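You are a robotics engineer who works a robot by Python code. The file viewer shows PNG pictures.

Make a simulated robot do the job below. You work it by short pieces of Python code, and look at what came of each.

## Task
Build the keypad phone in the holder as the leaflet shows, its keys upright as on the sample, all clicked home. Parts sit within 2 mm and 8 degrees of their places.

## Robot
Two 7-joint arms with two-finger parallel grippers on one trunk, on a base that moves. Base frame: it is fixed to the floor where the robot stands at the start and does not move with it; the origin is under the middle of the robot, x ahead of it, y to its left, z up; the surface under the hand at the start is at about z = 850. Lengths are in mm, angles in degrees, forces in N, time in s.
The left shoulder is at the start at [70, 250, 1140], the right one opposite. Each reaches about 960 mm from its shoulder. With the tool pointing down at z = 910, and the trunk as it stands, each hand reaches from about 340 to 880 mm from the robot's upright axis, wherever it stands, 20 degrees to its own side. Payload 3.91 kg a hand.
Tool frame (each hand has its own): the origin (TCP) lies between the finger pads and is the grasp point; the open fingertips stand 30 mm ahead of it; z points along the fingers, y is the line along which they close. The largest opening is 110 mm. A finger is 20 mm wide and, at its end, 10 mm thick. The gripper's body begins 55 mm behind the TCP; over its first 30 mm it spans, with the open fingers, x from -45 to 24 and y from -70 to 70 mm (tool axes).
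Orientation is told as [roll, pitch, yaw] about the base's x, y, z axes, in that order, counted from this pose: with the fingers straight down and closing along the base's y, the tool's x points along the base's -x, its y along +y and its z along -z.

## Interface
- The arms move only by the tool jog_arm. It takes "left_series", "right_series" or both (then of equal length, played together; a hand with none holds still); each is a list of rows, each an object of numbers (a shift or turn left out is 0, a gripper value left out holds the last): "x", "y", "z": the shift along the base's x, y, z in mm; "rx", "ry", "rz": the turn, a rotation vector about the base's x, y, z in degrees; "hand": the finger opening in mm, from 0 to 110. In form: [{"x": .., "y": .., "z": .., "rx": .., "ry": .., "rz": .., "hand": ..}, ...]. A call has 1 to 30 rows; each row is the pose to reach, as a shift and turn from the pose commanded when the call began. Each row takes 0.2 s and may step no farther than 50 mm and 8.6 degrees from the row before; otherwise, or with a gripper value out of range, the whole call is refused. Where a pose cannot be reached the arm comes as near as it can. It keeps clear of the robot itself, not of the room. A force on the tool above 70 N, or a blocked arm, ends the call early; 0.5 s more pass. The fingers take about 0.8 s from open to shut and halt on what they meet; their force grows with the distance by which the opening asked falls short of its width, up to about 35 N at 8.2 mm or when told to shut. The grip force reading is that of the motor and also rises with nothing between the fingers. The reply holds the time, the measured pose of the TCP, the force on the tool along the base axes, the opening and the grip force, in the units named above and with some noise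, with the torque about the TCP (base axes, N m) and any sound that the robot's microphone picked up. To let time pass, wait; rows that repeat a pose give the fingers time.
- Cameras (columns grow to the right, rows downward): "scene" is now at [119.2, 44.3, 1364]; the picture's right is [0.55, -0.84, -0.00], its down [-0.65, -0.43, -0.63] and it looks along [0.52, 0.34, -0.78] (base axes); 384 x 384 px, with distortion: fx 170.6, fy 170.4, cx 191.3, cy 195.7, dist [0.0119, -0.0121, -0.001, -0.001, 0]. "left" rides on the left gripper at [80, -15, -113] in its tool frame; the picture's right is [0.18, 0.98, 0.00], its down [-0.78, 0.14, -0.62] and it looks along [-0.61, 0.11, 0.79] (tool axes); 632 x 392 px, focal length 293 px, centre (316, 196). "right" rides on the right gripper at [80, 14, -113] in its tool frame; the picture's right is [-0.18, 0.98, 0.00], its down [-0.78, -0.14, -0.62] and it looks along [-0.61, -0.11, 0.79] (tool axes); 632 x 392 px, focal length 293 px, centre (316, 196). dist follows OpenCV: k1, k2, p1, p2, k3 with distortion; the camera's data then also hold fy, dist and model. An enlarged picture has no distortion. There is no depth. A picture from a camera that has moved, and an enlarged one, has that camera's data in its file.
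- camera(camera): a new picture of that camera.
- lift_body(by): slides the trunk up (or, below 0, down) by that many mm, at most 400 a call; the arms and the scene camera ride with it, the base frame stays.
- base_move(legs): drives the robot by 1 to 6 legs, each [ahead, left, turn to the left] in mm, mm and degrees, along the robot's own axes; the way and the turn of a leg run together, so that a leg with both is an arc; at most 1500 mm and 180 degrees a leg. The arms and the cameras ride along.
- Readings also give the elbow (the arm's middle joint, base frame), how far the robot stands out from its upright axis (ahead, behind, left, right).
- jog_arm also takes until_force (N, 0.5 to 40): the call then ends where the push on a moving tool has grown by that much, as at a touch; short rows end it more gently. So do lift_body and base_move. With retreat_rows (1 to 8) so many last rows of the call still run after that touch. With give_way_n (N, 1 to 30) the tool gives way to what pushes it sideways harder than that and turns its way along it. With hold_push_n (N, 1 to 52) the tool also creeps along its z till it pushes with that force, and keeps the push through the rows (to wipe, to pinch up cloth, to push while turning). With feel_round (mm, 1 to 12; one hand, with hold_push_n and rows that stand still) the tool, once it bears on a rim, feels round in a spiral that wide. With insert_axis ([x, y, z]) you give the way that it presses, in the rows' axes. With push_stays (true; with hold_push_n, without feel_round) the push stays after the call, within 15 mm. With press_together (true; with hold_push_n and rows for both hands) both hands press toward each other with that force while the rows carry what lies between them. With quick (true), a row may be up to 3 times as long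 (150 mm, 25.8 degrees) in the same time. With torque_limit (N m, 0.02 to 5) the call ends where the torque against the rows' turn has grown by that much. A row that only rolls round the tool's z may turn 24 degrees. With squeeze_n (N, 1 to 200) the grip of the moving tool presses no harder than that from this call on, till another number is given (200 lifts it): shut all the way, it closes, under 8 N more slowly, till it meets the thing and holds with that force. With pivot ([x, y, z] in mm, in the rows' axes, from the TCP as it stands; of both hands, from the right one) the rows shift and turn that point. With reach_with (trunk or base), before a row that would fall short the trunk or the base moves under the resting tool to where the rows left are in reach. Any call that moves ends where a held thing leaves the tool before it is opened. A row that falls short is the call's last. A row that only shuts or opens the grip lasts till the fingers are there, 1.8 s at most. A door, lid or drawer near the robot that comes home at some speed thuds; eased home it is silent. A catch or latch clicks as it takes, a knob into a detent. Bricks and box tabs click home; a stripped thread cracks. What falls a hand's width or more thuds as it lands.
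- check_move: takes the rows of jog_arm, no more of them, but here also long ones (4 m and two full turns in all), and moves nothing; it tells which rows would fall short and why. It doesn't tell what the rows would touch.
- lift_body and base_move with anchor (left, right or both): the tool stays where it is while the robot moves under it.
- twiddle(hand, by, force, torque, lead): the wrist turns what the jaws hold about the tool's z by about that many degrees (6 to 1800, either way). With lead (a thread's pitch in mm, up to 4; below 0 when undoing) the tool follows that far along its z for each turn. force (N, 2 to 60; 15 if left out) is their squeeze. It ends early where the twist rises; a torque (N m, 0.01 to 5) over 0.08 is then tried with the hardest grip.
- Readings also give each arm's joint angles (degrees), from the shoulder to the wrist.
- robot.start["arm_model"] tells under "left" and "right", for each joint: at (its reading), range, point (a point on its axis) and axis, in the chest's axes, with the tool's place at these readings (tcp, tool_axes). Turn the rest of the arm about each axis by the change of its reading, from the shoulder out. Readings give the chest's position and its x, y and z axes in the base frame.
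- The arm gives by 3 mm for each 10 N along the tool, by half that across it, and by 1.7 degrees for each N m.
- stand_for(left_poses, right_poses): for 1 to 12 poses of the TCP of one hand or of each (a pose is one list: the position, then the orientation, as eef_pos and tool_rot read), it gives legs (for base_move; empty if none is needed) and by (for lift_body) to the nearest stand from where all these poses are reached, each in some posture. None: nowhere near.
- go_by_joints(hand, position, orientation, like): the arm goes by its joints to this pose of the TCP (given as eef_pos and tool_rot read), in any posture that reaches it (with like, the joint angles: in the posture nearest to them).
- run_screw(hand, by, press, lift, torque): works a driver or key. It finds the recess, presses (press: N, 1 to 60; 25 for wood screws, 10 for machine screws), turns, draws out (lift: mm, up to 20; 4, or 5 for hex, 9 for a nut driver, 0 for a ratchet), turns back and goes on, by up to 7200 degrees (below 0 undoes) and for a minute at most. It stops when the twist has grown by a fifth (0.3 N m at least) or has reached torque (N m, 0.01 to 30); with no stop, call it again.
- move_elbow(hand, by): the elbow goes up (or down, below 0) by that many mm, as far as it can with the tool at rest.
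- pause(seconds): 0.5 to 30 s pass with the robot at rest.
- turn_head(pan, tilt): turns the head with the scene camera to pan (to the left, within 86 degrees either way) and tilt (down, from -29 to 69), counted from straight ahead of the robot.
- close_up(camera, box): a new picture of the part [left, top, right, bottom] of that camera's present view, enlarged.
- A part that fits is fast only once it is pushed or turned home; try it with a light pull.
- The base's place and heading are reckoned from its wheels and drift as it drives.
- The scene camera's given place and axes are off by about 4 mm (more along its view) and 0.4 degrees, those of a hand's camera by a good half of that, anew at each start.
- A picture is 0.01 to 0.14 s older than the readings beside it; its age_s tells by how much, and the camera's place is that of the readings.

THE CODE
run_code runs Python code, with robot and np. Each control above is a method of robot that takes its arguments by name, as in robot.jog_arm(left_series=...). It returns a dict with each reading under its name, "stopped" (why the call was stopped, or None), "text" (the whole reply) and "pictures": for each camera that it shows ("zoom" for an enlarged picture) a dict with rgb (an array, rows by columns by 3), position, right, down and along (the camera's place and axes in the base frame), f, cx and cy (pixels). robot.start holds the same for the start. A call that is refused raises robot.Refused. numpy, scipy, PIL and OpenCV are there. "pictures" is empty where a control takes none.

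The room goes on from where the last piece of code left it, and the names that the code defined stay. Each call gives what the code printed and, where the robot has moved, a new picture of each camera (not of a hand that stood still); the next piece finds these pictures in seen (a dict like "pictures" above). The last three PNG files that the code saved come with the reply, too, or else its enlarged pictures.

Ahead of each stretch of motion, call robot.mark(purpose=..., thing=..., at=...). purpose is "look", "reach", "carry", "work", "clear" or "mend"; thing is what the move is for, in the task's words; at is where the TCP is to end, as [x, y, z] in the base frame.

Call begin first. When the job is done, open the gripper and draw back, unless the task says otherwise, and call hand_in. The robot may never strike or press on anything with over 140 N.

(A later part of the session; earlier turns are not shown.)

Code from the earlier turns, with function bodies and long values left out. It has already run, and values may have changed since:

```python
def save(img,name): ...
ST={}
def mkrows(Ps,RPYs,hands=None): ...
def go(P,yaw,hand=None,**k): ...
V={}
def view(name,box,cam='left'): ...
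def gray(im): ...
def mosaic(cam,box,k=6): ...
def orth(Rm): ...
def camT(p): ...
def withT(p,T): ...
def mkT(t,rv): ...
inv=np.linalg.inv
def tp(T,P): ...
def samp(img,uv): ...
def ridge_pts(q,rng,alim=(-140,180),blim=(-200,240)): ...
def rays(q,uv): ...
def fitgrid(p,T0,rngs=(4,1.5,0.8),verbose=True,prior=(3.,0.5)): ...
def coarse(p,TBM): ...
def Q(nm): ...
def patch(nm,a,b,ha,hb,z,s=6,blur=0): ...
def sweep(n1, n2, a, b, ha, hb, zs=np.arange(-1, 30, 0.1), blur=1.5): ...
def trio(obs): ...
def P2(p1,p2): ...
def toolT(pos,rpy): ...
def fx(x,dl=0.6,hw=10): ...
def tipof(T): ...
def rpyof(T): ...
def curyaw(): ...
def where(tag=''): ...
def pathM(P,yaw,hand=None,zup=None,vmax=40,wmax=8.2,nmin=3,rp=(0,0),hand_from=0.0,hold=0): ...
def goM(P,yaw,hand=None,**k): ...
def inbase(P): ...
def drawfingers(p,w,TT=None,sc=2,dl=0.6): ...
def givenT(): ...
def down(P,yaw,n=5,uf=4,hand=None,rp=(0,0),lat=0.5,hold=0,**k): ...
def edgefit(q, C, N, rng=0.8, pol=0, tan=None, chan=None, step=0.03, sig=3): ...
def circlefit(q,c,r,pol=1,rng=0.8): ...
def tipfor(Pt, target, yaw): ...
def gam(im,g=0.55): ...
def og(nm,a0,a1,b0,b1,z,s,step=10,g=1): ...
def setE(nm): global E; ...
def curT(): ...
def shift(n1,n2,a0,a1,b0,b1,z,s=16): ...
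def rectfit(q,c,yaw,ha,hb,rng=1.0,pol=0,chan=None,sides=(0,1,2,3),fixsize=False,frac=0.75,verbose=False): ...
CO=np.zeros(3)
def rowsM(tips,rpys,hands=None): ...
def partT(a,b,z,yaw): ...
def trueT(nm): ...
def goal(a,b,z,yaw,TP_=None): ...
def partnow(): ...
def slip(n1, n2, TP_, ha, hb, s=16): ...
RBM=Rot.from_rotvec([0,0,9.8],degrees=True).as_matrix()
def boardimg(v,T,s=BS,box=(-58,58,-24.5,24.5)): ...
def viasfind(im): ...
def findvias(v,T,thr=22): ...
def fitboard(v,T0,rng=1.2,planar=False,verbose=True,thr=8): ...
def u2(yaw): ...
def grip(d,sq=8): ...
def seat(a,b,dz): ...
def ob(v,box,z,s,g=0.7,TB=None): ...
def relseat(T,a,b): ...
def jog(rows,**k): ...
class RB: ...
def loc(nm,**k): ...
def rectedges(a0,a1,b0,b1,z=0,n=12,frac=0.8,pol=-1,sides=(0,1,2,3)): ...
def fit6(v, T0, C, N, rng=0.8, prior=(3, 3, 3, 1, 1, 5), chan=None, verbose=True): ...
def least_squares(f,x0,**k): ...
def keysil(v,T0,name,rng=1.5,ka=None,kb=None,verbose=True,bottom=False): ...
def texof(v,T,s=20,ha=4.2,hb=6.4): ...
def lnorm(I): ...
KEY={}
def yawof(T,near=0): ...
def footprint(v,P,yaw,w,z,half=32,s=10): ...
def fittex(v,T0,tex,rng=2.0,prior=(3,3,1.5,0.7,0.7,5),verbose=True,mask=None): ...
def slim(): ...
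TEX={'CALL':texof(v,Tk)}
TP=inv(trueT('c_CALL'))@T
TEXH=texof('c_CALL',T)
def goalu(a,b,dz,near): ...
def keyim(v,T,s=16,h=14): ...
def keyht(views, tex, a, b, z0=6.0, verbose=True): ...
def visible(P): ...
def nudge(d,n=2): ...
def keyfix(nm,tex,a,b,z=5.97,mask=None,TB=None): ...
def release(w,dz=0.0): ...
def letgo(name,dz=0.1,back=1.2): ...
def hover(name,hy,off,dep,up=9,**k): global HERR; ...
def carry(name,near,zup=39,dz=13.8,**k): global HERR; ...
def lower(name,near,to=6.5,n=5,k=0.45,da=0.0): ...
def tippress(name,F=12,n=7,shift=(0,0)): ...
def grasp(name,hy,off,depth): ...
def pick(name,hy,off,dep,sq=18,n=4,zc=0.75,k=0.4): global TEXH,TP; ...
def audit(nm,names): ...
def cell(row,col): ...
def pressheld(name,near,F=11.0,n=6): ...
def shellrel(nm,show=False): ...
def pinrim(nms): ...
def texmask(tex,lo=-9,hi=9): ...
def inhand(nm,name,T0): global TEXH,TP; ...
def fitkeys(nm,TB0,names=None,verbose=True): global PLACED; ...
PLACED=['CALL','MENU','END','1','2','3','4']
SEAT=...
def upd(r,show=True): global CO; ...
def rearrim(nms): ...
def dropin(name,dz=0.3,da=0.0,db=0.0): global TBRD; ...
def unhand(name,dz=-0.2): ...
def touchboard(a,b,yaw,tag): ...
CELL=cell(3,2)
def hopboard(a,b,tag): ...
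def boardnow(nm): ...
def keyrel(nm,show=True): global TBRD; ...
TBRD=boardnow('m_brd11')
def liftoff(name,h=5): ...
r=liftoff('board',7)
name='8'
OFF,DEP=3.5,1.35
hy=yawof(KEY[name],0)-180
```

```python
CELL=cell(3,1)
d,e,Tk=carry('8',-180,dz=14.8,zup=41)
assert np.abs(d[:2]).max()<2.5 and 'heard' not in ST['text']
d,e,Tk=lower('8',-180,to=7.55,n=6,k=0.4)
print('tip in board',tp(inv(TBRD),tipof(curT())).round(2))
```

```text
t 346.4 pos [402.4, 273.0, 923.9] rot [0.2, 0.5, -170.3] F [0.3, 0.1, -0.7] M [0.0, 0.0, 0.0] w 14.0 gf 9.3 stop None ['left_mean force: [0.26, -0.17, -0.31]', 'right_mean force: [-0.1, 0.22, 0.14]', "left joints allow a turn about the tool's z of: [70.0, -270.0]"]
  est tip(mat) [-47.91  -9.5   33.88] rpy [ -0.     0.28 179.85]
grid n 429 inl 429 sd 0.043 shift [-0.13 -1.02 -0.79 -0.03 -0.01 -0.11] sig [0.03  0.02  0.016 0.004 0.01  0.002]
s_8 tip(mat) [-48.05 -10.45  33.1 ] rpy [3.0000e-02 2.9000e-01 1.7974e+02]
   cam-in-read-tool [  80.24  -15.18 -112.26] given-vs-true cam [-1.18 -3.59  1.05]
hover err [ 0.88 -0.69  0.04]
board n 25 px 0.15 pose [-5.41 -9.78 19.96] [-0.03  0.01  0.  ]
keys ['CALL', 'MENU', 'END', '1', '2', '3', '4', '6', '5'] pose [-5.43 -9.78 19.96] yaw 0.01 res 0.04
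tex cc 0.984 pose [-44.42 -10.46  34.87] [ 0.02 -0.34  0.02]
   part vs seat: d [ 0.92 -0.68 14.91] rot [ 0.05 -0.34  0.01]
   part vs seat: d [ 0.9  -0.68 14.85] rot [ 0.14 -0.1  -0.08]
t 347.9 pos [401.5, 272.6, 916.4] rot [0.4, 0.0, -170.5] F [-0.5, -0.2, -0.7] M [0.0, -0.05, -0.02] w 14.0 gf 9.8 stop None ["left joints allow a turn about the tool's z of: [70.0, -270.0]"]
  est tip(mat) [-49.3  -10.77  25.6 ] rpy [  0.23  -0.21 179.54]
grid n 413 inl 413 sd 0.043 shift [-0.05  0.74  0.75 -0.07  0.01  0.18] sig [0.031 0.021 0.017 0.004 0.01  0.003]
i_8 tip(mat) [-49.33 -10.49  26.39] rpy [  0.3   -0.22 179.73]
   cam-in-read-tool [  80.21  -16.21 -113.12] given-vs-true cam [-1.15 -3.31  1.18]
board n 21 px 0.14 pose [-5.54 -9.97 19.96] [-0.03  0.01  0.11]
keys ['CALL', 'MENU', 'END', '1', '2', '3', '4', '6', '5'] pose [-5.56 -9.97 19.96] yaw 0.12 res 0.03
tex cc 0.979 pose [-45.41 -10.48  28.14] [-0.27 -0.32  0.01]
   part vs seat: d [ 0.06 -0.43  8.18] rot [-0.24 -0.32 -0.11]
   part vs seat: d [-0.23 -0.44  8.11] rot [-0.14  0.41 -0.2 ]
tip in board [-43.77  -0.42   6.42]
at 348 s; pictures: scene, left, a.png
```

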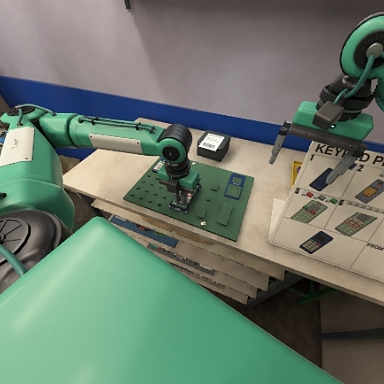

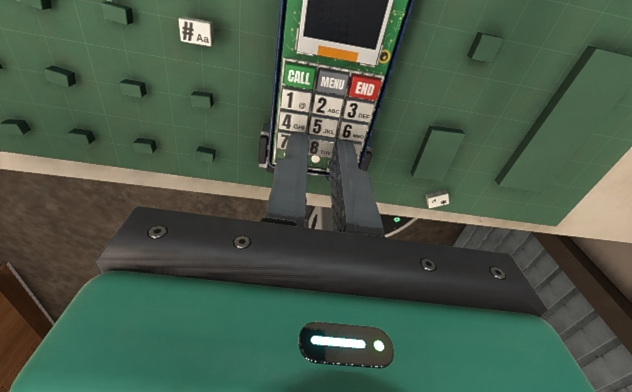

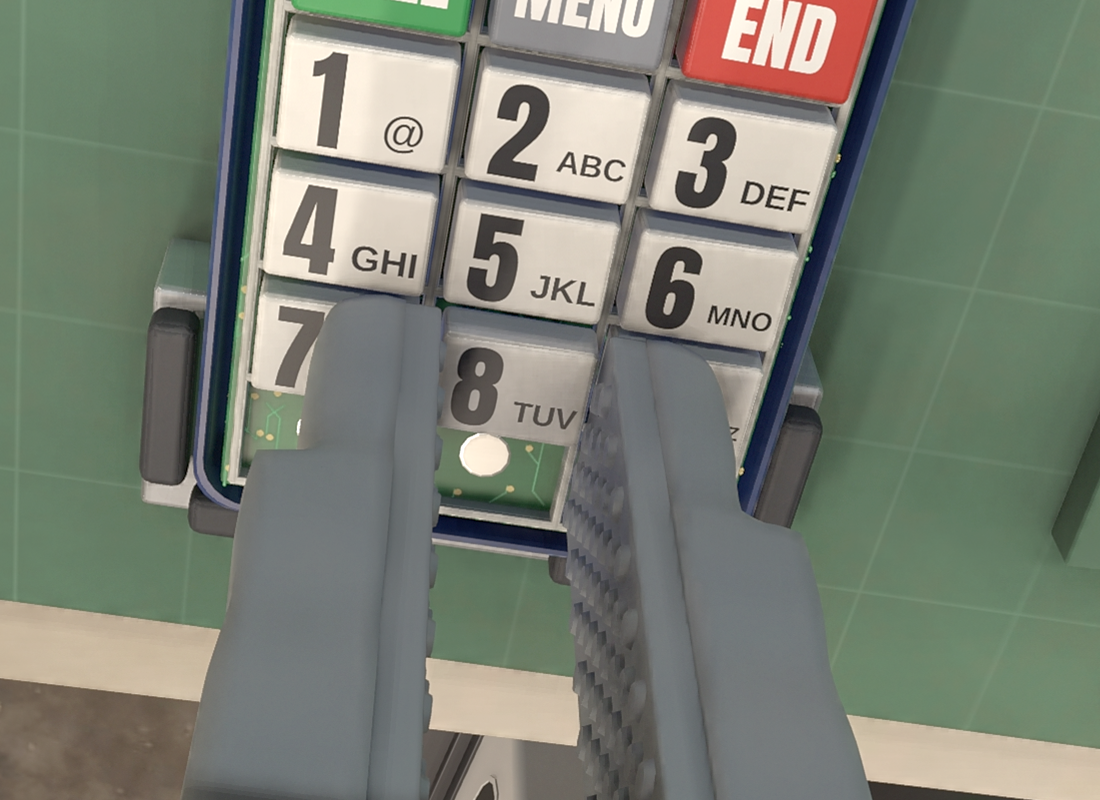

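```python
def dropin(name,dz=0.3,da=0.0,db=0.0):
    global TBRD
    s=RBM@np.array([da,db,dz]); row={'x':float(s[0]),'y':float(s[1]),'z':float(s[2])}
    rows=([row,row] if np.hypot(da,db)>0.25 else [row])+[dict(row,hand=round(ST['left_grip_width']+8.6,1))]
    r=upd(robot.jog_arm(left_series=rows))
    loc('r_'+name); TBRD=boardnow('r_'+name)
    x=keyht(['r_'+name],TEX[name],*CELL,z0=7.2)
    save(gam(V['r_'+name]['rgb'][500:1300,1050:2150],0.7),'b')
    return ('pop' not in r['text']) and abs(x[2])<0.65 and np.abs(x[:2]).max()<0.7 and np.abs(x[3:5]).max()<2
if dropin('8',-0.1,0.0,0.35):
    print(tippress('8',F=8.6,n=7)); fitboard(V['p_8'],TBRD,planar=False)
```

```text
t 348.8 pos [401.4, 272.8, 916.1] rot [0.5, -0.1, -170.5] F [0.3, -0.6, 0.4] M [0.0, 0.02, -0.03] w 22.9 gf 0.1 stop None ['left_mean force: [0.53, -0.02, 0.81]', 'right_mean force: [0.48, 0.11, 0.01]', "left joints allow a turn about the tool's z of: [70.0, -270.0]"]
grid n 404 inl 404 sd 0.042 shift [-0.07 -0.25  0.05  0.06 -0.05 -0.02] sig [0.029 0.02  0.016 0.004 0.01  0.002]
r_8 tip(mat) [-49.39 -10.4   26.05] rpy [  0.35  -0.27 179.71]
   cam-in-read-tool [  80.11  -15.99 -113.18] given-vs-true cam [-1.18 -3.28  1.2 ]
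board n 22 px 0.16 pose [-5.46 -9.39 19.96] [-0.03  0.01 -0.  ]
keys ['CALL', 'MENU', 'END', '1', '2', '3', '4', '6', '5'] pose [-5.48 -9.4  19.96] yaw 0.01 res 0.04
seated: da 0.18 db 0.30 top 7.13 rot [-0.1  -0.07  0.03] cc 0.998
t 350.9 pos [401.5, 274.2, 918.2] rot [0.5, 0.1, -170.3] F [0.5, -0.8, -0.4] M [0.02, -0.03, 0.02] w 0.0 gf 7.7 stop None ["left joints allow a turn about the tool's z of: [70.0, -270.0]"]
t 352.5 pos [400.6, 272.6, 915.6] rot [0.6, 0.2, -170.3] F [-0.4, -1.0, 8.4] M [0.02, 0.0, 0.01] w 0.0 gf 6.9 stop None ['left_mean force: [-1.04, -0.64, 6.3]', 'right_mean force: [-0.01, -0.17, -0.07]', "left joints allow a turn about the tool's z of: [70.0, -270.0]", 'heard: snap']
grid n 406 inl 406 sd 0.039 shift [ 0.35  0.65 -0.02 -0.01  0.12  0.07] sig [0.027 0.018 0.014 0.004 0.009 0.002]
p_8 tip(mat) [-50.    -9.99  25.72] rpy [ 4.5000e-01 -1.0000e-01  1.7998e+02]
   cam-in-read-tool [  79.16  -15.08 -113.09] given-vs-true cam [-2.46 -4.85  1.11]
tip in board [-44.52  -0.58   5.75]
True
board n 26 px 0.07 pose [-5.33 -9.37 19.91] [-0.05 -0.14  0.02]
at 353 s; pictures: scene, left, b.png, a.png
```

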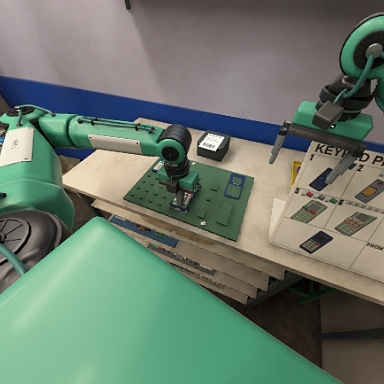

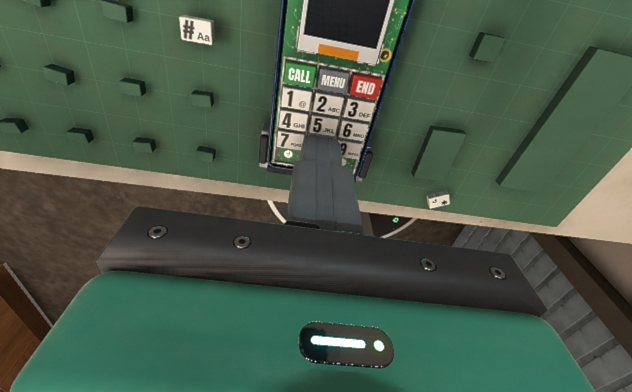

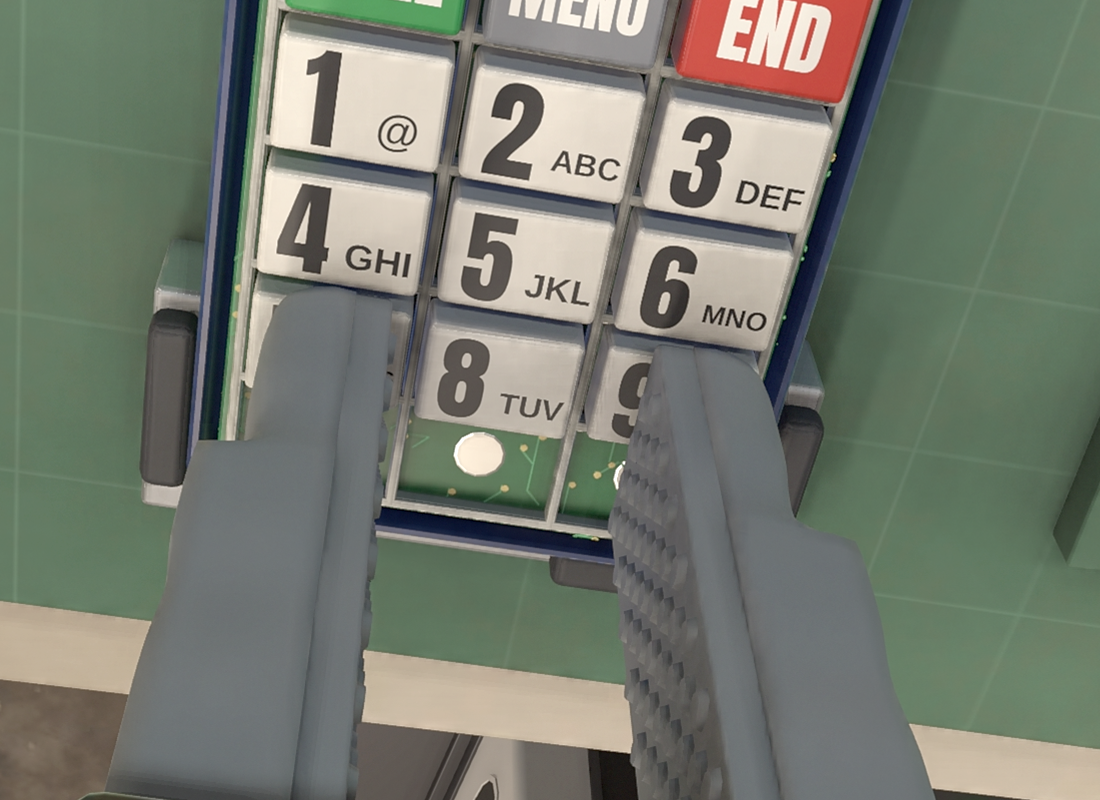

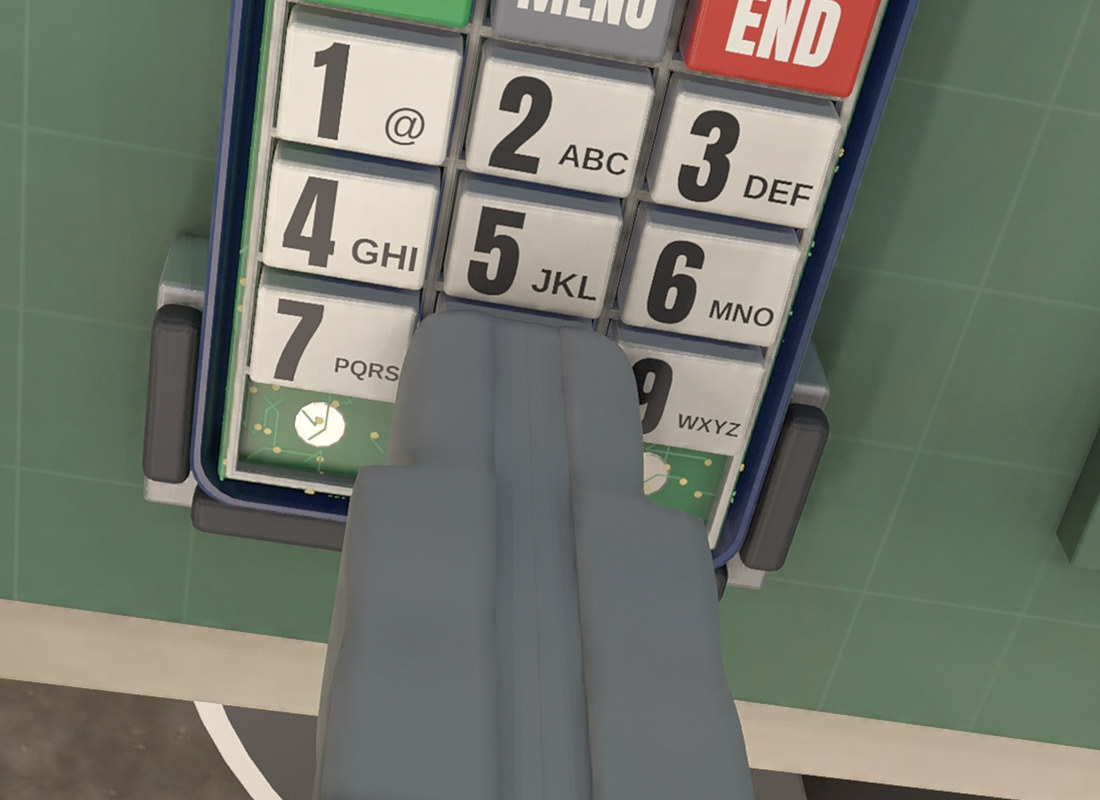

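```python
PLACED.append('8'); SEAT['8']=(0,0,0.03)
r=liftoff('8'); assert 'pop' not in r['text']
name='#'; hy=yawof(KEY[name],0)-180; OFF,DEP=5.2,1.9
hover(name,hy,OFF,DEP,zup=35,hand=22,hand_from=0.25)
assert 'heard' not in ST['text']
hy=yawof(KEY[name],0)-180
pick(name,hy,OFF,DEP,sq=16)
```

```text
t 353.3 pos [400.5, 273.7, 919.5] rot [0.5, 0.1, -170.3] F [0.6, 0.8, -0.5] M [0.0, 0.01, -0.04] w 0.0 gf 7.2 stop None ["left joints allow a turn about the tool's z of: [70.0, -270.0]"]
t 355.2 pos [431.0, 346.5, 909.7] rot [-0.1, 0.5, -169.7] F [-0.2, -0.9, 0.6] M [0.01, 0.0, -0.02] w 21.9 gf 0.1 stop None ["left joints allow a turn about the tool's z of: [50.0, -280.0]"]
  est tip(mat) [-7.44 58.11 19.77] rpy [  -0.25    0.21 -179.42]
grid n 446 inl 446 sd 0.043 shift [ 0.04 -0.07  0.53 -0.    0.01 -0.14] sig [0.022 0.018 0.017 0.004 0.008 0.003]
h_# tip(mat) [-7.47 58.24 20.32] rpy [  -0.25    0.19 -179.56]
   cam-in-read-tool [  81.21  -16.62 -112.37] given-vs-true cam [-0.27 -3.29  0.05]
key # [-1.99 58.62 13.  ] yaw 0.68 res 0.022 [(2, 335, 0.01), (3, 245, -0.01)]
moved [0.   0.04 0.  ]
hover err [-0.28 -0.29  0.22]
t 356.4 pos [431.3, 347.0, 901.9] rot [0.1, -0.3, -169.7] F [0.3, -0.5, 0.9] M [-0.02, -0.01, 0.01] w 21.9 gf 0.1 stop None ["left joints allow a turn about the tool's z of: [50.0, -280.0]"]
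  est tip(mat) [-7.55 58.59 12.52] rpy [-5.0000e-02 -6.1000e-01 -1.7956e+02]
grid n 394 inl 393 sd 0.047 shift [-0.65 -0.39 -1.21 -0.03 -0.3   0.  ] sig [0.026 0.022 0.021 0.005 0.01  0.003]
g_# tip(mat) [-7.45 58.13 10.89] rpy [-2.0000e-02 -3.1000e-01 -1.7956e+02]
   cam-in-read-tool [  80.11  -15.43 -111.85] given-vs-true cam [-0.7  -4.12  0.76]
key # [-1.98 58.61 13.  ] yaw 0.46 res 0.005 [(2, 337, 0.0), (3, 225, 0.01)]
err [0.26 0.43 0.21]
t 357.4 pos [431.5, 348.2, 901.4] rot [0.1, 0.2, -169.4] F [-0.6, -0.3, 0.1] M [0.02, 0.0, -0.01] w 14.1 gf 13.2 stop None ["left joints allow a turn about the tool's z of: [50.0, -280.0]"]
grid n 394 inl 394 sd 0.044 shift [ 0.9  -0.49  0.51 -0.01  0.37 -0.01] sig [0.025 0.02  0.019 0.005 0.009 0.003]
c_# tip(mat) [-6.84 58.78 11.44] rpy [-1.0000e-02 -1.8000e-01 -1.7927e+02]
   cam-in-read-tool [  81.74  -14.8  -112.94] given-vs-true cam [ 0.08 -4.25  1.34]
tex cc 0.989 pose [-1.46 58.9  13.03] [-0.2   0.18  0.9 ]
in hand x 5.38 y -0.06 depth 1.61
at 357 s; pictures: scene, left, a.png
```

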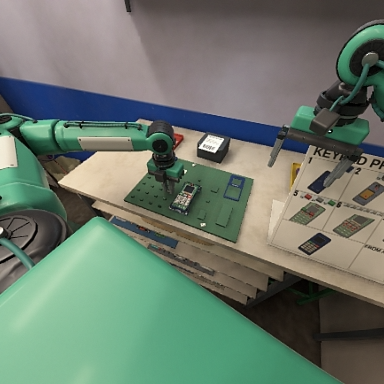

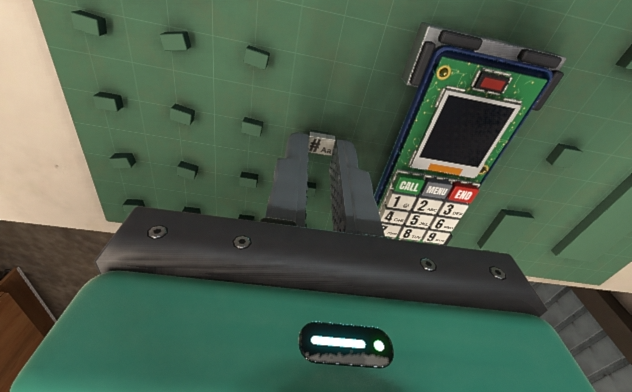

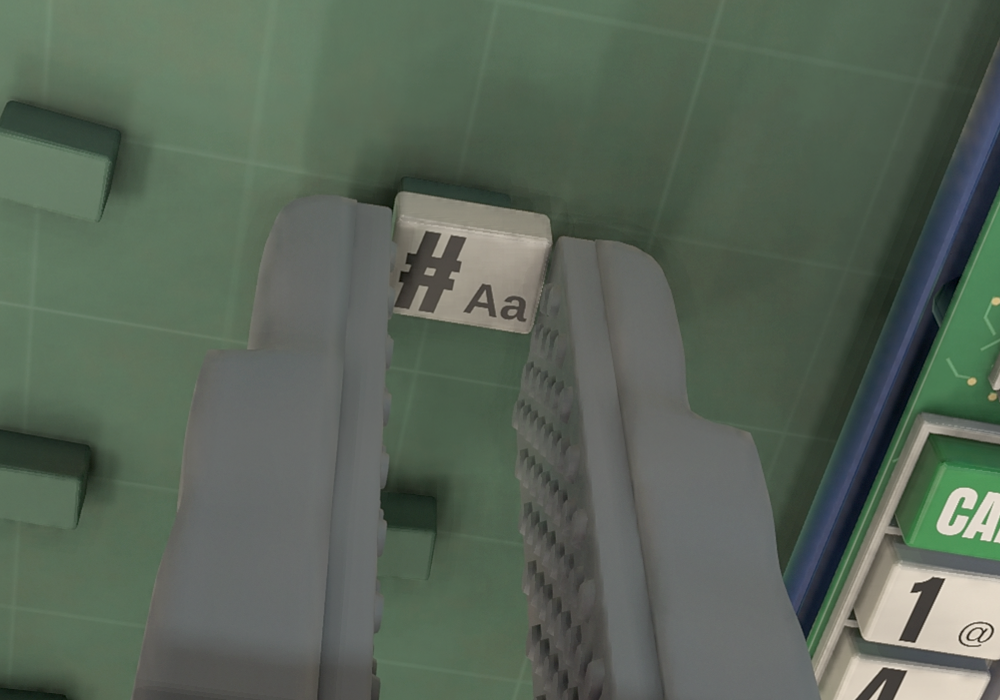

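```python
CELL=cell(4,2)
d,e,Tk=carry('#',-180,dz=14.6,zup=41)
assert np.abs(d[:2]).max()<2.5 and 'heard' not in ST['text']
d,e,Tk=lower('#',-180,to=6.6,n=6,k=0.4)
print('tip in board',tp(inv(TBRD),tipof(curT())).round(2))
if d[2]<7.7 and np.abs(d[:2]).max()<0.6:
    print(pressheld('#',-180,F=7.8,n=6)); fitboard(V['p_#'],TBRD,planar=False); print(CO)
```

```text
t 359.3 pos [390.9, 253.7, 922.6] rot [0.3, 0.1, -170.2] F [-0.6, 0.0, 0.5] M [0.0, 0.02, 0.0] w 13.4 gf 17.1 stop None ['left_mean force: [-0.44, -0.01, -0.06]', 'right_mean force: [0.35, 0.17, 0.05]', "left joints allow a turn about the tool's z of: [70.0, -270.0]"]
  est tip(mat) [-62.95 -27.5   32.86] rpy [  0.19  -0.29 179.93]
grid n 361 inl 361 sd 0.041 shift [ 0.31  0.05 -0.61  0.11 -0.2   0.15] sig [0.037 0.021 0.018 0.004 0.012 0.002]
s_# tip(mat) [-62.08 -27.38  31.93] rpy [ 8.0000e-02 -8.0000e-02 -1.7993e+02]
   cam-in-read-tool [  81.04  -15.09 -110.34] given-vs-true cam [-1.06 -4.07 -1.08]
hover err [ 0.5  -1.56 -1.03]
board n 20 px 0.10 pose [-5.16 -9.38 19.96] [-0.03  0.01  0.03]
keys ['CALL', 'MENU', 'END', '1', '2', '3', '4', '6', '5', '7', '9', '8'] pose [-5.17 -9.39 19.96] yaw 0.03 res 0.04
tex cc 0.989 pose [-56.78 -27.33  33.38] [-0.35 -0.15  0.28]
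   part vs seat: d [ 0.11 -1.54 13.41] rot [-0.32 -0.15  0.25]
   part vs seat: d [ 0.19 -1.52 13.56] rot [-0.26  0.07  0.22]
t 360.9 pos [390.8, 256.3, 915.8] rot [0.1, 0.7, -170.6] F [0.2, -0.3, 0.9] M [0.0, 0.0, -0.01] w 13.4 gf 17.1 stop None ["left joints allow a turn about the tool's z of: [70.0, -270.0]"]
  est tip(mat) [-61.45 -24.67  25.14] rpy [-1.2000e-01  5.1000e-01  1.7967e+02]
grid n 348 inl 348 sd 0.042 shift [-0.86 -0.77  0.07 -0.05  0.16 -0.13] sig [0.038 0.022 0.019 0.005 0.013 0.003]
i_# tip(mat) [-62.76 -25.4   25.45] rpy [-7.0000e-02  3.5000e-01  1.7954e+02]
   cam-in-read-tool [  80.69  -14.14 -112.55] given-vs-true cam [-0.5  -4.23  1.04]
board n 16 px 0.13 pose [-5.5  -9.46 19.96] [-0.03  0.01 -0.07]
keys ['CALL', 'MENU', 'END', '1', '2', '3', '4', '6', '5', '7', '9', '8'] pose [-5.52 -9.47 19.96] yaw -0.06 res 0.05
tex cc 0.989 pose [-57.46 -25.4   26.97] [-0.21 -0.43 -0.22]
   part vs seat: d [-0.2   0.38  7.  ] rot [-0.18 -0.44 -0.16]
   part vs seat: d [-0.13  0.4   7.12] rot [-0.12 -0.37 -0.21]
tip in board [-57.23 -16.     5.48]
t 362.3 pos [391.7, 255.9, 914.4] rot [0.1, 0.8, -170.6] F [-1.1, -0.4, 7.9] M [-0.01, -0.02, -0.05] w 13.4 gf 17.2 stop None ['left_mean force: [-0.77, -0.73, 6.6]', 'right_mean force: [0.09, 0.18, 0.06]', "left joints allow a turn about the tool's z of: [70.0, -270.0]"]
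grid n 345 inl 345 sd 0.041 shift [-0.55  0.68  0.34 -0.04 -0.01 -0.01] sig [0.035 0.021 0.018 0.004 0.012 0.002]
p_# tip(mat) [-62.43 -25.36  24.38] rpy [-2.0000e-02  4.6000e-01  1.7954e+02]
   cam-in-read-tool [  78.86  -15.39 -112.14] given-vs-true cam [-1.75 -3.65  0.26]
board n 17 px 0.22 pose [-5.43 -9.47 19.96] [-0.03  0.01 -0.05]
keys ['CALL', 'MENU', 'END', '1', '2', '3', '4', '6', '5', '7', '9', '8'] pose [-5.47 -9.47 19.96] yaw -0.05 res 0.07
tex cc 0.990 pose [-57.29 -25.39  26.36] [-0.42  0.04 -0.15]
   part vs seat: d [-0.07  0.41  6.39] rot [-0.39  0.03 -0.09]
   part vs seat: d [0.15 0.45 6.07] rot [-0.16 -0.48 -0.23]
tip in board [-56.94 -15.94   4.41]
(False, array([-0.07474177,  0.41112412,  6.38574229]))
board n 17 px 0.07 pose [-5.53 -9.47 19.83] [ 0.11 -0.18 -0.07]
[ 0.13227822  0.05168925 -2.291     ]
at 362 s; pictures: scene, left, a.png
```

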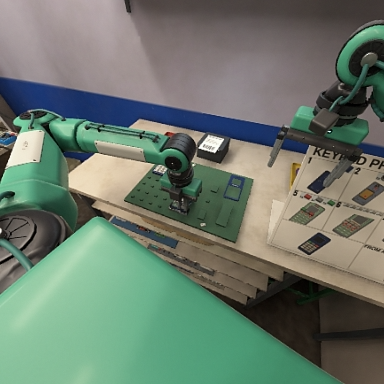

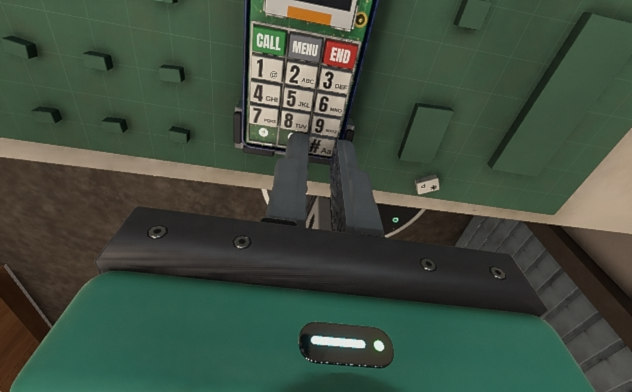

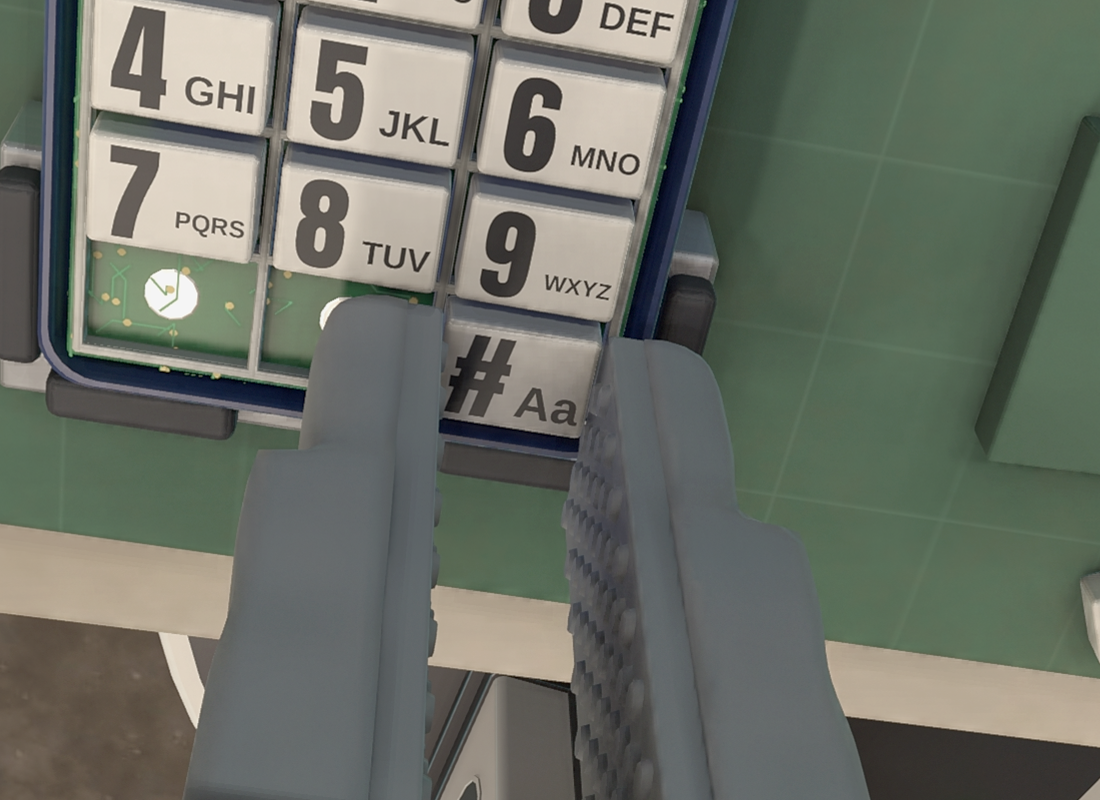

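```python
s=RBM@np.array([0,-0.3,0]); row={'x':float(s[0]),'y':float(s[1])}
r=upd(robot.jog_arm(left_series=[row]*4,hold_push_n=9.0))
loc('p_#2'); d,e,Tk=keyrel('p_#2'); fitboard(V['p_#2'],TBRD,planar=False); print('tip in board',tp(inv(TBRD),tipof(curT())).round(2),CO)
```

```text
t 363.3 pos [390.7, 255.5, 913.3] rot [0.1, 0.7, -170.7] F [-0.9, -0.8, 6.4] M [-0.04, -0.02, 0.0] w 13.4 gf 17.5 stop None ['left_mean force: [-0.49, -0.88, 7.51]', 'right_mean force: [-0.35, 0.32, -0.15]', "left joints allow a turn about the tool's z of: [70.0, -270.0]", 'heard: snap, pop']
grid n 344 inl 344 sd 0.043 shift [ 1.01  0.29  0.06 -0.03 -0.06  0.09] sig [0.037 0.022 0.019 0.005 0.013 0.003]
p_#2 tip(mat) [-62.34 -25.5   23.27] rpy [1.0000e-02 4.3000e-01 1.7953e+02]
   cam-in-read-tool [  80.52  -15.32 -111.95] given-vs-true cam [-1.1  -4.03  0.03]
board n 16 px 0.32 pose [-5.32 -9.27 19.96] [-0.03  0.01 -0.16]
keys ['CALL', 'MENU', 'END', '1', '2', '3', '4', '6', '5', '7', '9', '8'] pose [-5.35 -9.28 19.96] yaw -0.15 res 0.08
tex cc 0.990 pose [-57.22 -25.53  25.41] [-0.43  0.19 -0.14]
   part vs seat: d [-0.1  -0.01  5.44] rot [-0.4   0.18  0.01]
   part vs seat: d [0.15 0.04 4.95] rot [-0.19 -0.44 -0.15]
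board n 16 px 0.09 pose [-5.4  -9.26 19.85] [-0.05 -0.13 -0.17]
tip in board [-56.95 -16.37   3.3 ] [ 0.08224245  0.10188832 -2.1779    ]
at 363 s; pictures: scene, a.png
```

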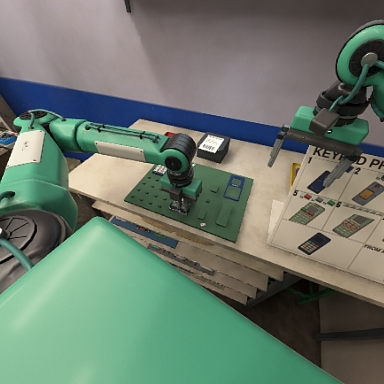

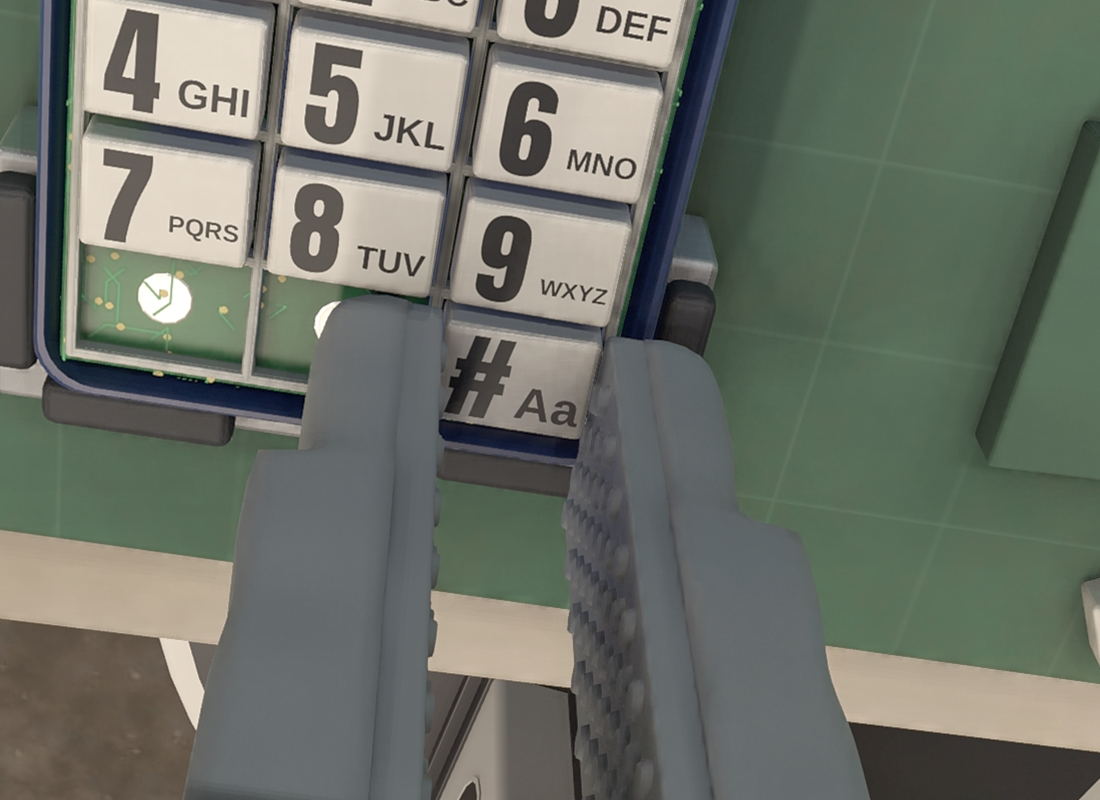

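```python
PLACED.append('#'); SEAT['#']=(0,0,0)
r=unhand('#',0.1)
loc('r_#'); TBRD=boardnow('r_#'); print('tip in board',tp(inv(TBRD),tipof(curT())).round(2)); audit('r_#',['#'])
r=touchboard(-57.8,-16.4,-180.4,'m_brd12')
audit('m_brd12',['7','8','9','#'])
save(gam(V['m_brd12']['rgb'][400:1300,950:2150],0.7),'a')
```

```text
t 364.3 pos [391.8, 255.8, 912.4] rot [0.1, 0.7, -170.6] F [-0.4, 0.4, -0.4] M [-0.02, -0.03, -0.03] w 21.8 gf 0.1 stop None ['left_mean force: [0.71, 0.17, 0.83]', 'right_mean force: [-0.14, 0.13, 0.1]', "left joints allow a turn about the tool's z of: [70.0, -270.0]"]
grid n 348 inl 348 sd 0.044 shift [-1.09 -0.65 -0.03  0.03  0.04 -0.07] sig [0.038 0.023 0.02  0.005 0.013 0.003]
r_# tip(mat) [-62.41 -25.87  22.37] rpy [-2.0000e-02  3.9000e-01  1.7956e+02]
   cam-in-read-tool [  79.35  -14.67 -112.36] given-vs-true cam [-1.17 -4.03  0.47]
board n 17 px 0.25 pose [-5.4  -9.25 19.96] [-0.03  0.01 -0.17]
keys ['CALL', 'MENU', 'END', '1', '2', '3', '4', '6', '5', '7', '9', '8', '#'] pose [-5.4  -9.25 19.96] yaw -0.15 res 0.06
tip in board [-56.97 -16.77   2.4 ]
    # r_# da 0.06 db 0.01 yaw -0.23 cc 0.999
t 365.3 pos [391.2, 256.1, 912.3] rot [0.4, 0.2, -170.6] F [0.3, -1.0, 1.0] M [0.0, 0.01, 0.02] w 21.7 gf 0.1 stop stopped in row 3 (left hand): the force on the tool changed by as much as was asked; the commanded pose now lies on the row's line, as far along as the tool got ["left joints allow a turn about the tool's z of: [70.0, -270.0]", 'heard: snap', "stopped in row 3 (left hand): the force on the tool changed by as much as was asked; the commanded pose now lies on the row's line, as far along as the tool got"]
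  est tip(mat) [-63.21 -25.62  22.28] rpy [ 2.8000e-01 -1.1000e-01  1.7956e+02]
grid n 345 inl 345 sd 0.043 shift [ 0.7   0.57 -0.24  0.04  0.02  0.01] sig [0.037 0.023 0.019 0.005 0.012 0.003]
m_brd12 tip(mat) [-62.58 -24.95  22.06] rpy [ 2.4000e-01 -1.3000e-01  1.7956e+02]
   cam-in-read-tool [  80.62  -14.82 -112.33] given-vs-true cam [-0.64 -4.48  0.71]
board n 17 px 0.11 pose [-5.53 -9.43 19.97] [-0.19 -0.13 -0.21]
tip in board [-56.99 -15.73   2.16]
    7 m_brd12 da 0.04 db 0.02 yaw 0.15 cc 0.994
    8 m_brd12 da 0.03 db -0.03 yaw 0.00 cc 0.993
    9 m_brd12 da 0.05 db -0.04 yaw -0.39 cc 0.994
    # m_brd12 da 0.06 db -0.01 yaw -0.22 cc 0.999
at 365 s; pictures: scene, left, a.png
```

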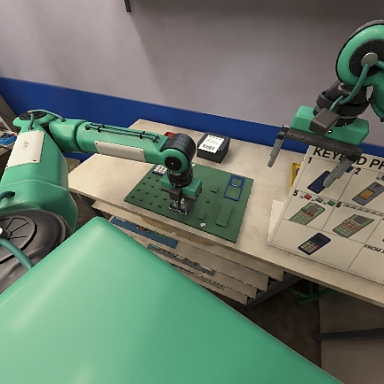

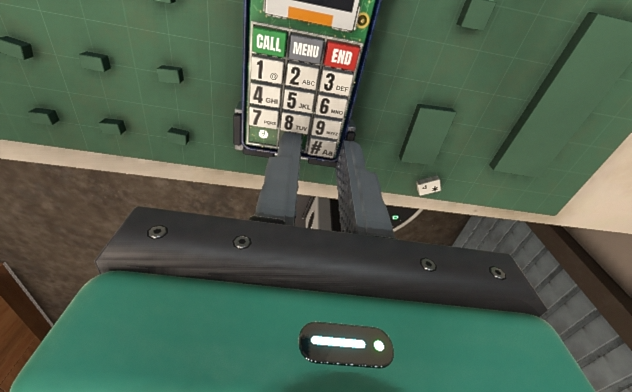

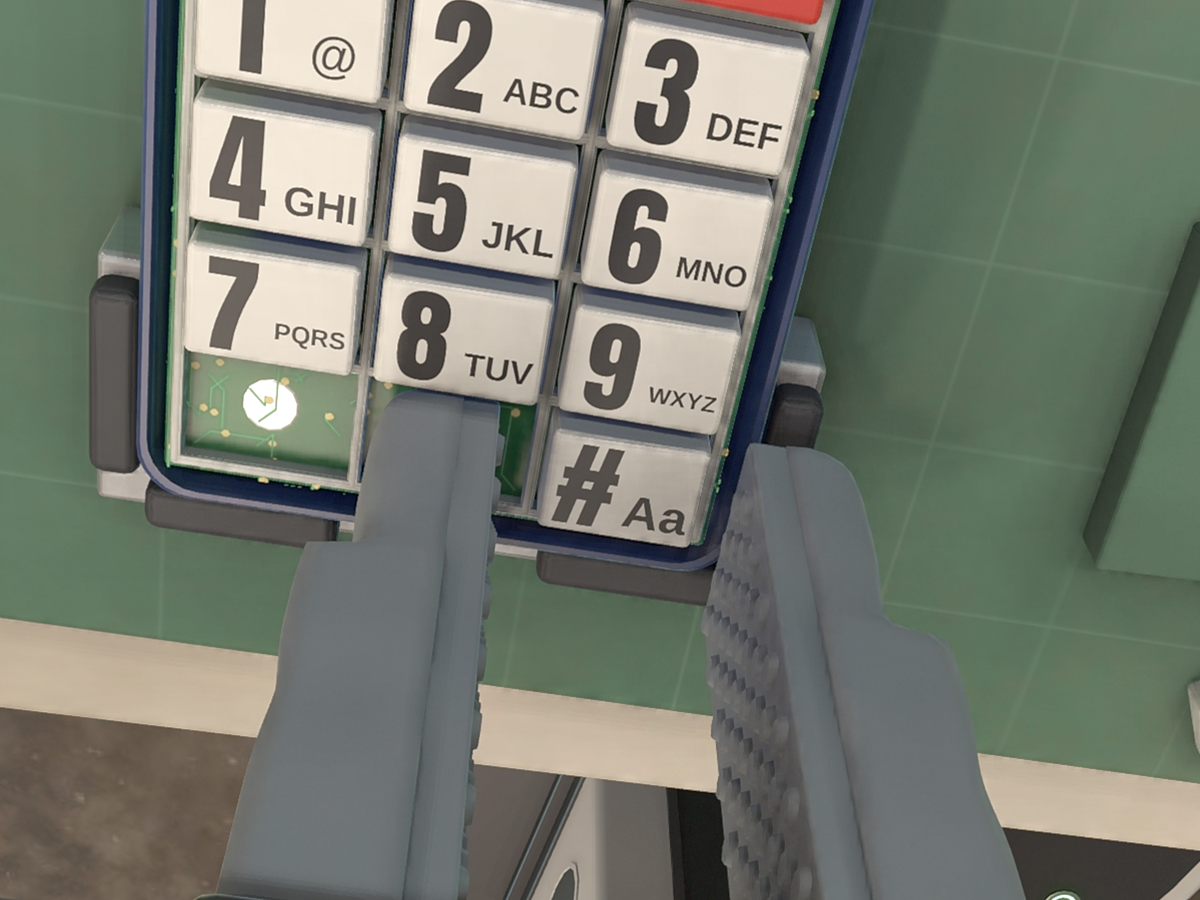

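```python
r=liftoff('board',7); assert 'pop' not in r['text']
name='*'; hy=yawof(KEY[name],-150); OFF,DEP=5.2,1.9
hover(name,hy,OFF,DEP,up=10,zup=34)
save(footprint('h_*',grasp(name,hy,OFF,DEP),hy,ST['left_grip_width'],7,half=36),'b')
assert 'heard' not in ST['text']
hy=yawof(KEY[name],-150)
pick(name,hy,OFF,DEP,sq=16)
```

```text
t 366.3 pos [389.7, 255.0, 919.6] rot [0.1, -0.1, -170.7] F [-0.5, 0.6, 0.1] M [0.02, -0.01, -0.01] w 21.8 gf 0.2 stop None ["left joints allow a turn about the tool's z of: [70.0, -270.0]"]
t 368.2 pos [386.4, 174.8, 903.8] rot [-0.1, 0.3, -141.7] F [-0.2, 0.6, -0.4] M [0.01, -0.01, 0.0] w 21.8 gf 0.0 stop None ["left joints allow a turn about the tool's z of: [110.0, -230.0]"]
  est tip(mat) [ -81.23 -103.88   13.44] rpy [-4.0000e-01  9.0000e-02 -1.5154e+02]
grid n 220 inl 220 sd 0.042 shift [ 1.22 -0.09  0.8  -0.19 -0.18  0.05] sig [0.041 0.033 0.025 0.011 0.013 0.005]
h_* tip(mat) [ -79.51 -104.49   14.21] rpy [-1.5000e-01  1.6000e-01 -1.5149e+02]
   cam-in-read-tool [  81.32  -15.45 -113.55] given-vs-true cam [-0.32 -3.61  0.91]
key * [ -85.56 -107.13    6.  ] yaw -151.94 res 0.015 [(0, 320, 0.01), (1, 273, -0.0)]
moved [ 0.03 -0.09  0.  ]
hover err [1.5  0.08 0.11]
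t 369.6 pos [384.9, 174.8, 893.3] rot [0.0, 0.2, -142.2] F [-0.5, 0.2, -0.1] M [-0.01, -0.02, -0.04] w 21.8 gf 0.0 stop None ["left joints allow a turn about the tool's z of: [110.0, -230.0]"]
  est tip(mat) [ -81.03 -104.31    3.71] rpy [-5.0000e-02  6.0000e-02 -1.5199e+02]
grid n 198 inl 198 sd 0.044 shift [ 0.35 -0.94  0.51  0.06 -0.01 -0.04] sig [0.046 0.032 0.026 0.011 0.016 0.006]
g_* tip(mat) [ -80.7  -105.05    4.16] rpy [-1.0000e-01  9.0000e-02 -1.5203e+02]
   cam-in-read-tool [  80.67  -15.06 -113.32] given-vs-true cam [-1.02 -3.31  0.17]
key * [ -85.57 -107.13    6.  ] yaw -151.99 res 0.014 [(0, 273, 0.01), (1, 176, 0.01)]
err [-0.27  0.36 -0.06]
t 370.9 pos [384.6, 174.7, 893.2] rot [0.2, 0.1, -142.3] F [0.1, -0.7, -0.9] M [0.01, 0.01, 0.01] w 13.9 gf 13.6 stop None ["left joints allow a turn about the tool's z of: [110.0, -230.0]"]
grid n 203 inl 203 sd 0.043 shift [ 0.15 -0.1  -0.09  0.08  0.15  0.05] sig [0.042 0.031 0.025 0.011 0.014 0.006]
c_* tip(mat) [ -81.2  -105.17    4.06] rpy [-4.0000e-02 -1.1000e-01 -1.5208e+02]
   cam-in-read-tool [  80.58  -14.32 -113.91] given-vs-true cam [-0.91 -3.92  0.86]
tex cc 0.989 pose [ -85.87 -107.65    6.01] [-4.0000e-02  4.0000e-02 -1.5207e+02]
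in hand x -5.30 y 0.01 depth 1.93
at 371 s; pictures: scene, left, b.png, a.png
```

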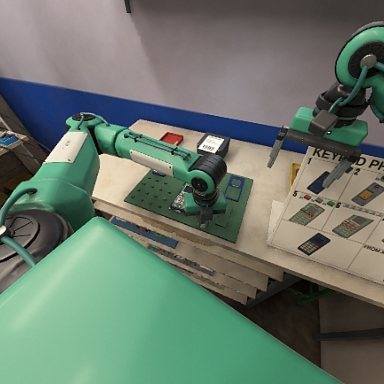

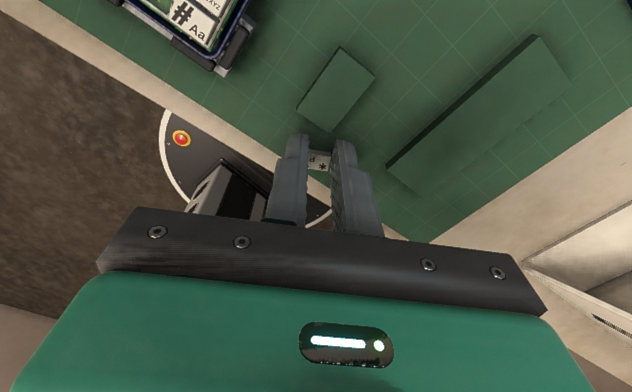

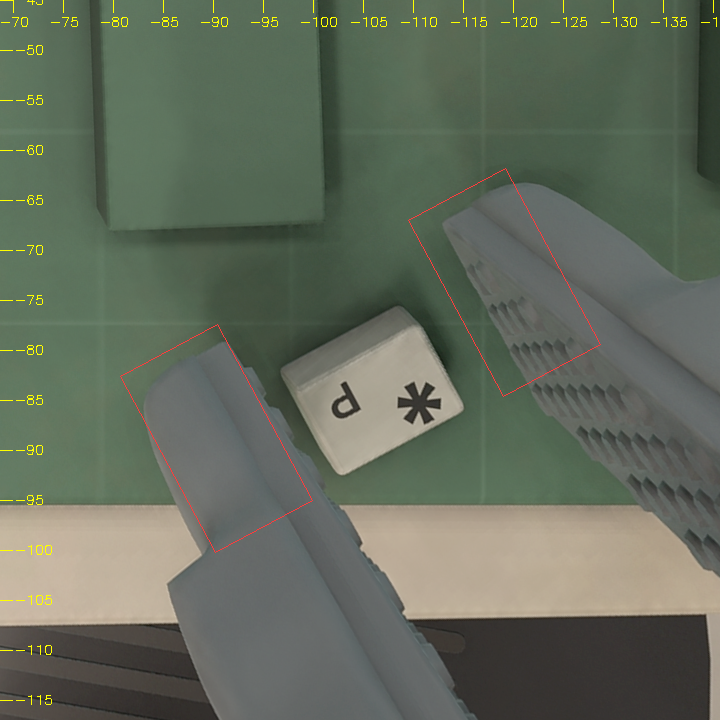

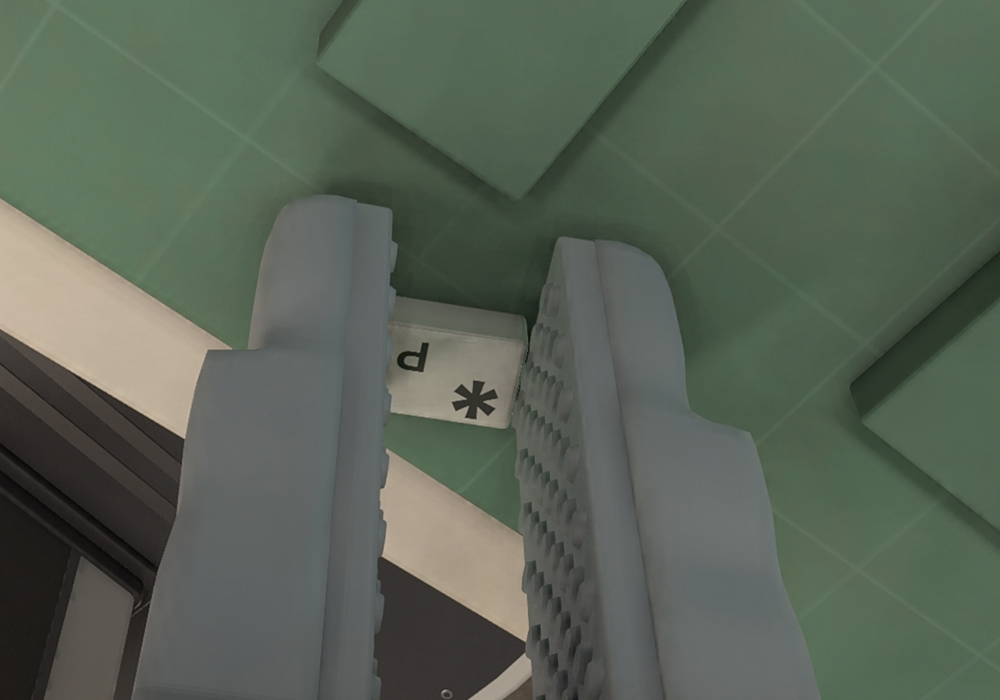

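```python
def boardnow(nm):
    T=fitkeys(nm,TBRD)
    if T is None: T=fitboard(V[nm],TBRD,planar=True)
    return T
TBRD=boardnow('m_brd12'); SEAT['#']=(0.03,0,-0.22)
CELL=cell(4,0)
d,e,Tk=carry('*',0,dz=14.6,zup=41)
```

```text
keys ['CALL', 'MENU', 'END', '1', '2', '3', '4', '6', '5', '7', '9', '8', '#'] pose [-5.49 -9.44 19.96] yaw -0.19 res 0.05
t 376.0 pos [385.4, 289.9, 922.0] rot [0.2, 0.6, 9.6] F [-0.4, 0.5, -0.4] M [0.01, -0.02, -0.01] w 13.9 gf 13.2 stop None ['left_mean force: [-0.14, 0.26, -0.18]', 'right_mean force: [0.0, 0.2, -0.04]', "left joints allow a turn about the tool's z of: [240.0, -90.0]"]
  est tip(mat) [-61.11   8.34  32.99] rpy [ 0.32  0.89 -0.18]
grid n 501 inl 501 sd 0.044 shift [-0.78  1.84 -1.65 -0.28 -0.54 -0.06] sig [0.019 0.018 0.015 0.003 0.006 0.002]
s_* tip(mat) [-60.49   9.38  32.01] rpy [ 0.04  0.35 -0.24]
   cam-in-read-tool [  79.7   -14.12 -112.62] given-vs-true cam [0.83 0.   0.34]
hover err [ 1.96  2.26 -0.59]
keys ['END', '3', '6', '9', '#'] pose [-5.44 -9.48 19.96] yaw -0.16 res 0.04
tex cc 0.981 pose [-55.14   9.38  33.85] [-0.08 -0.07 -0.2 ]
   part vs seat: d [ 1.98  2.34 13.9 ] rot [-0.05 -0.08 -0.05]
   part vs seat: d [ 1.94  2.33 13.96] rot [ 0.07  0.5  -0.07]
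at 376 s; pictures: scene, left, a.png
```

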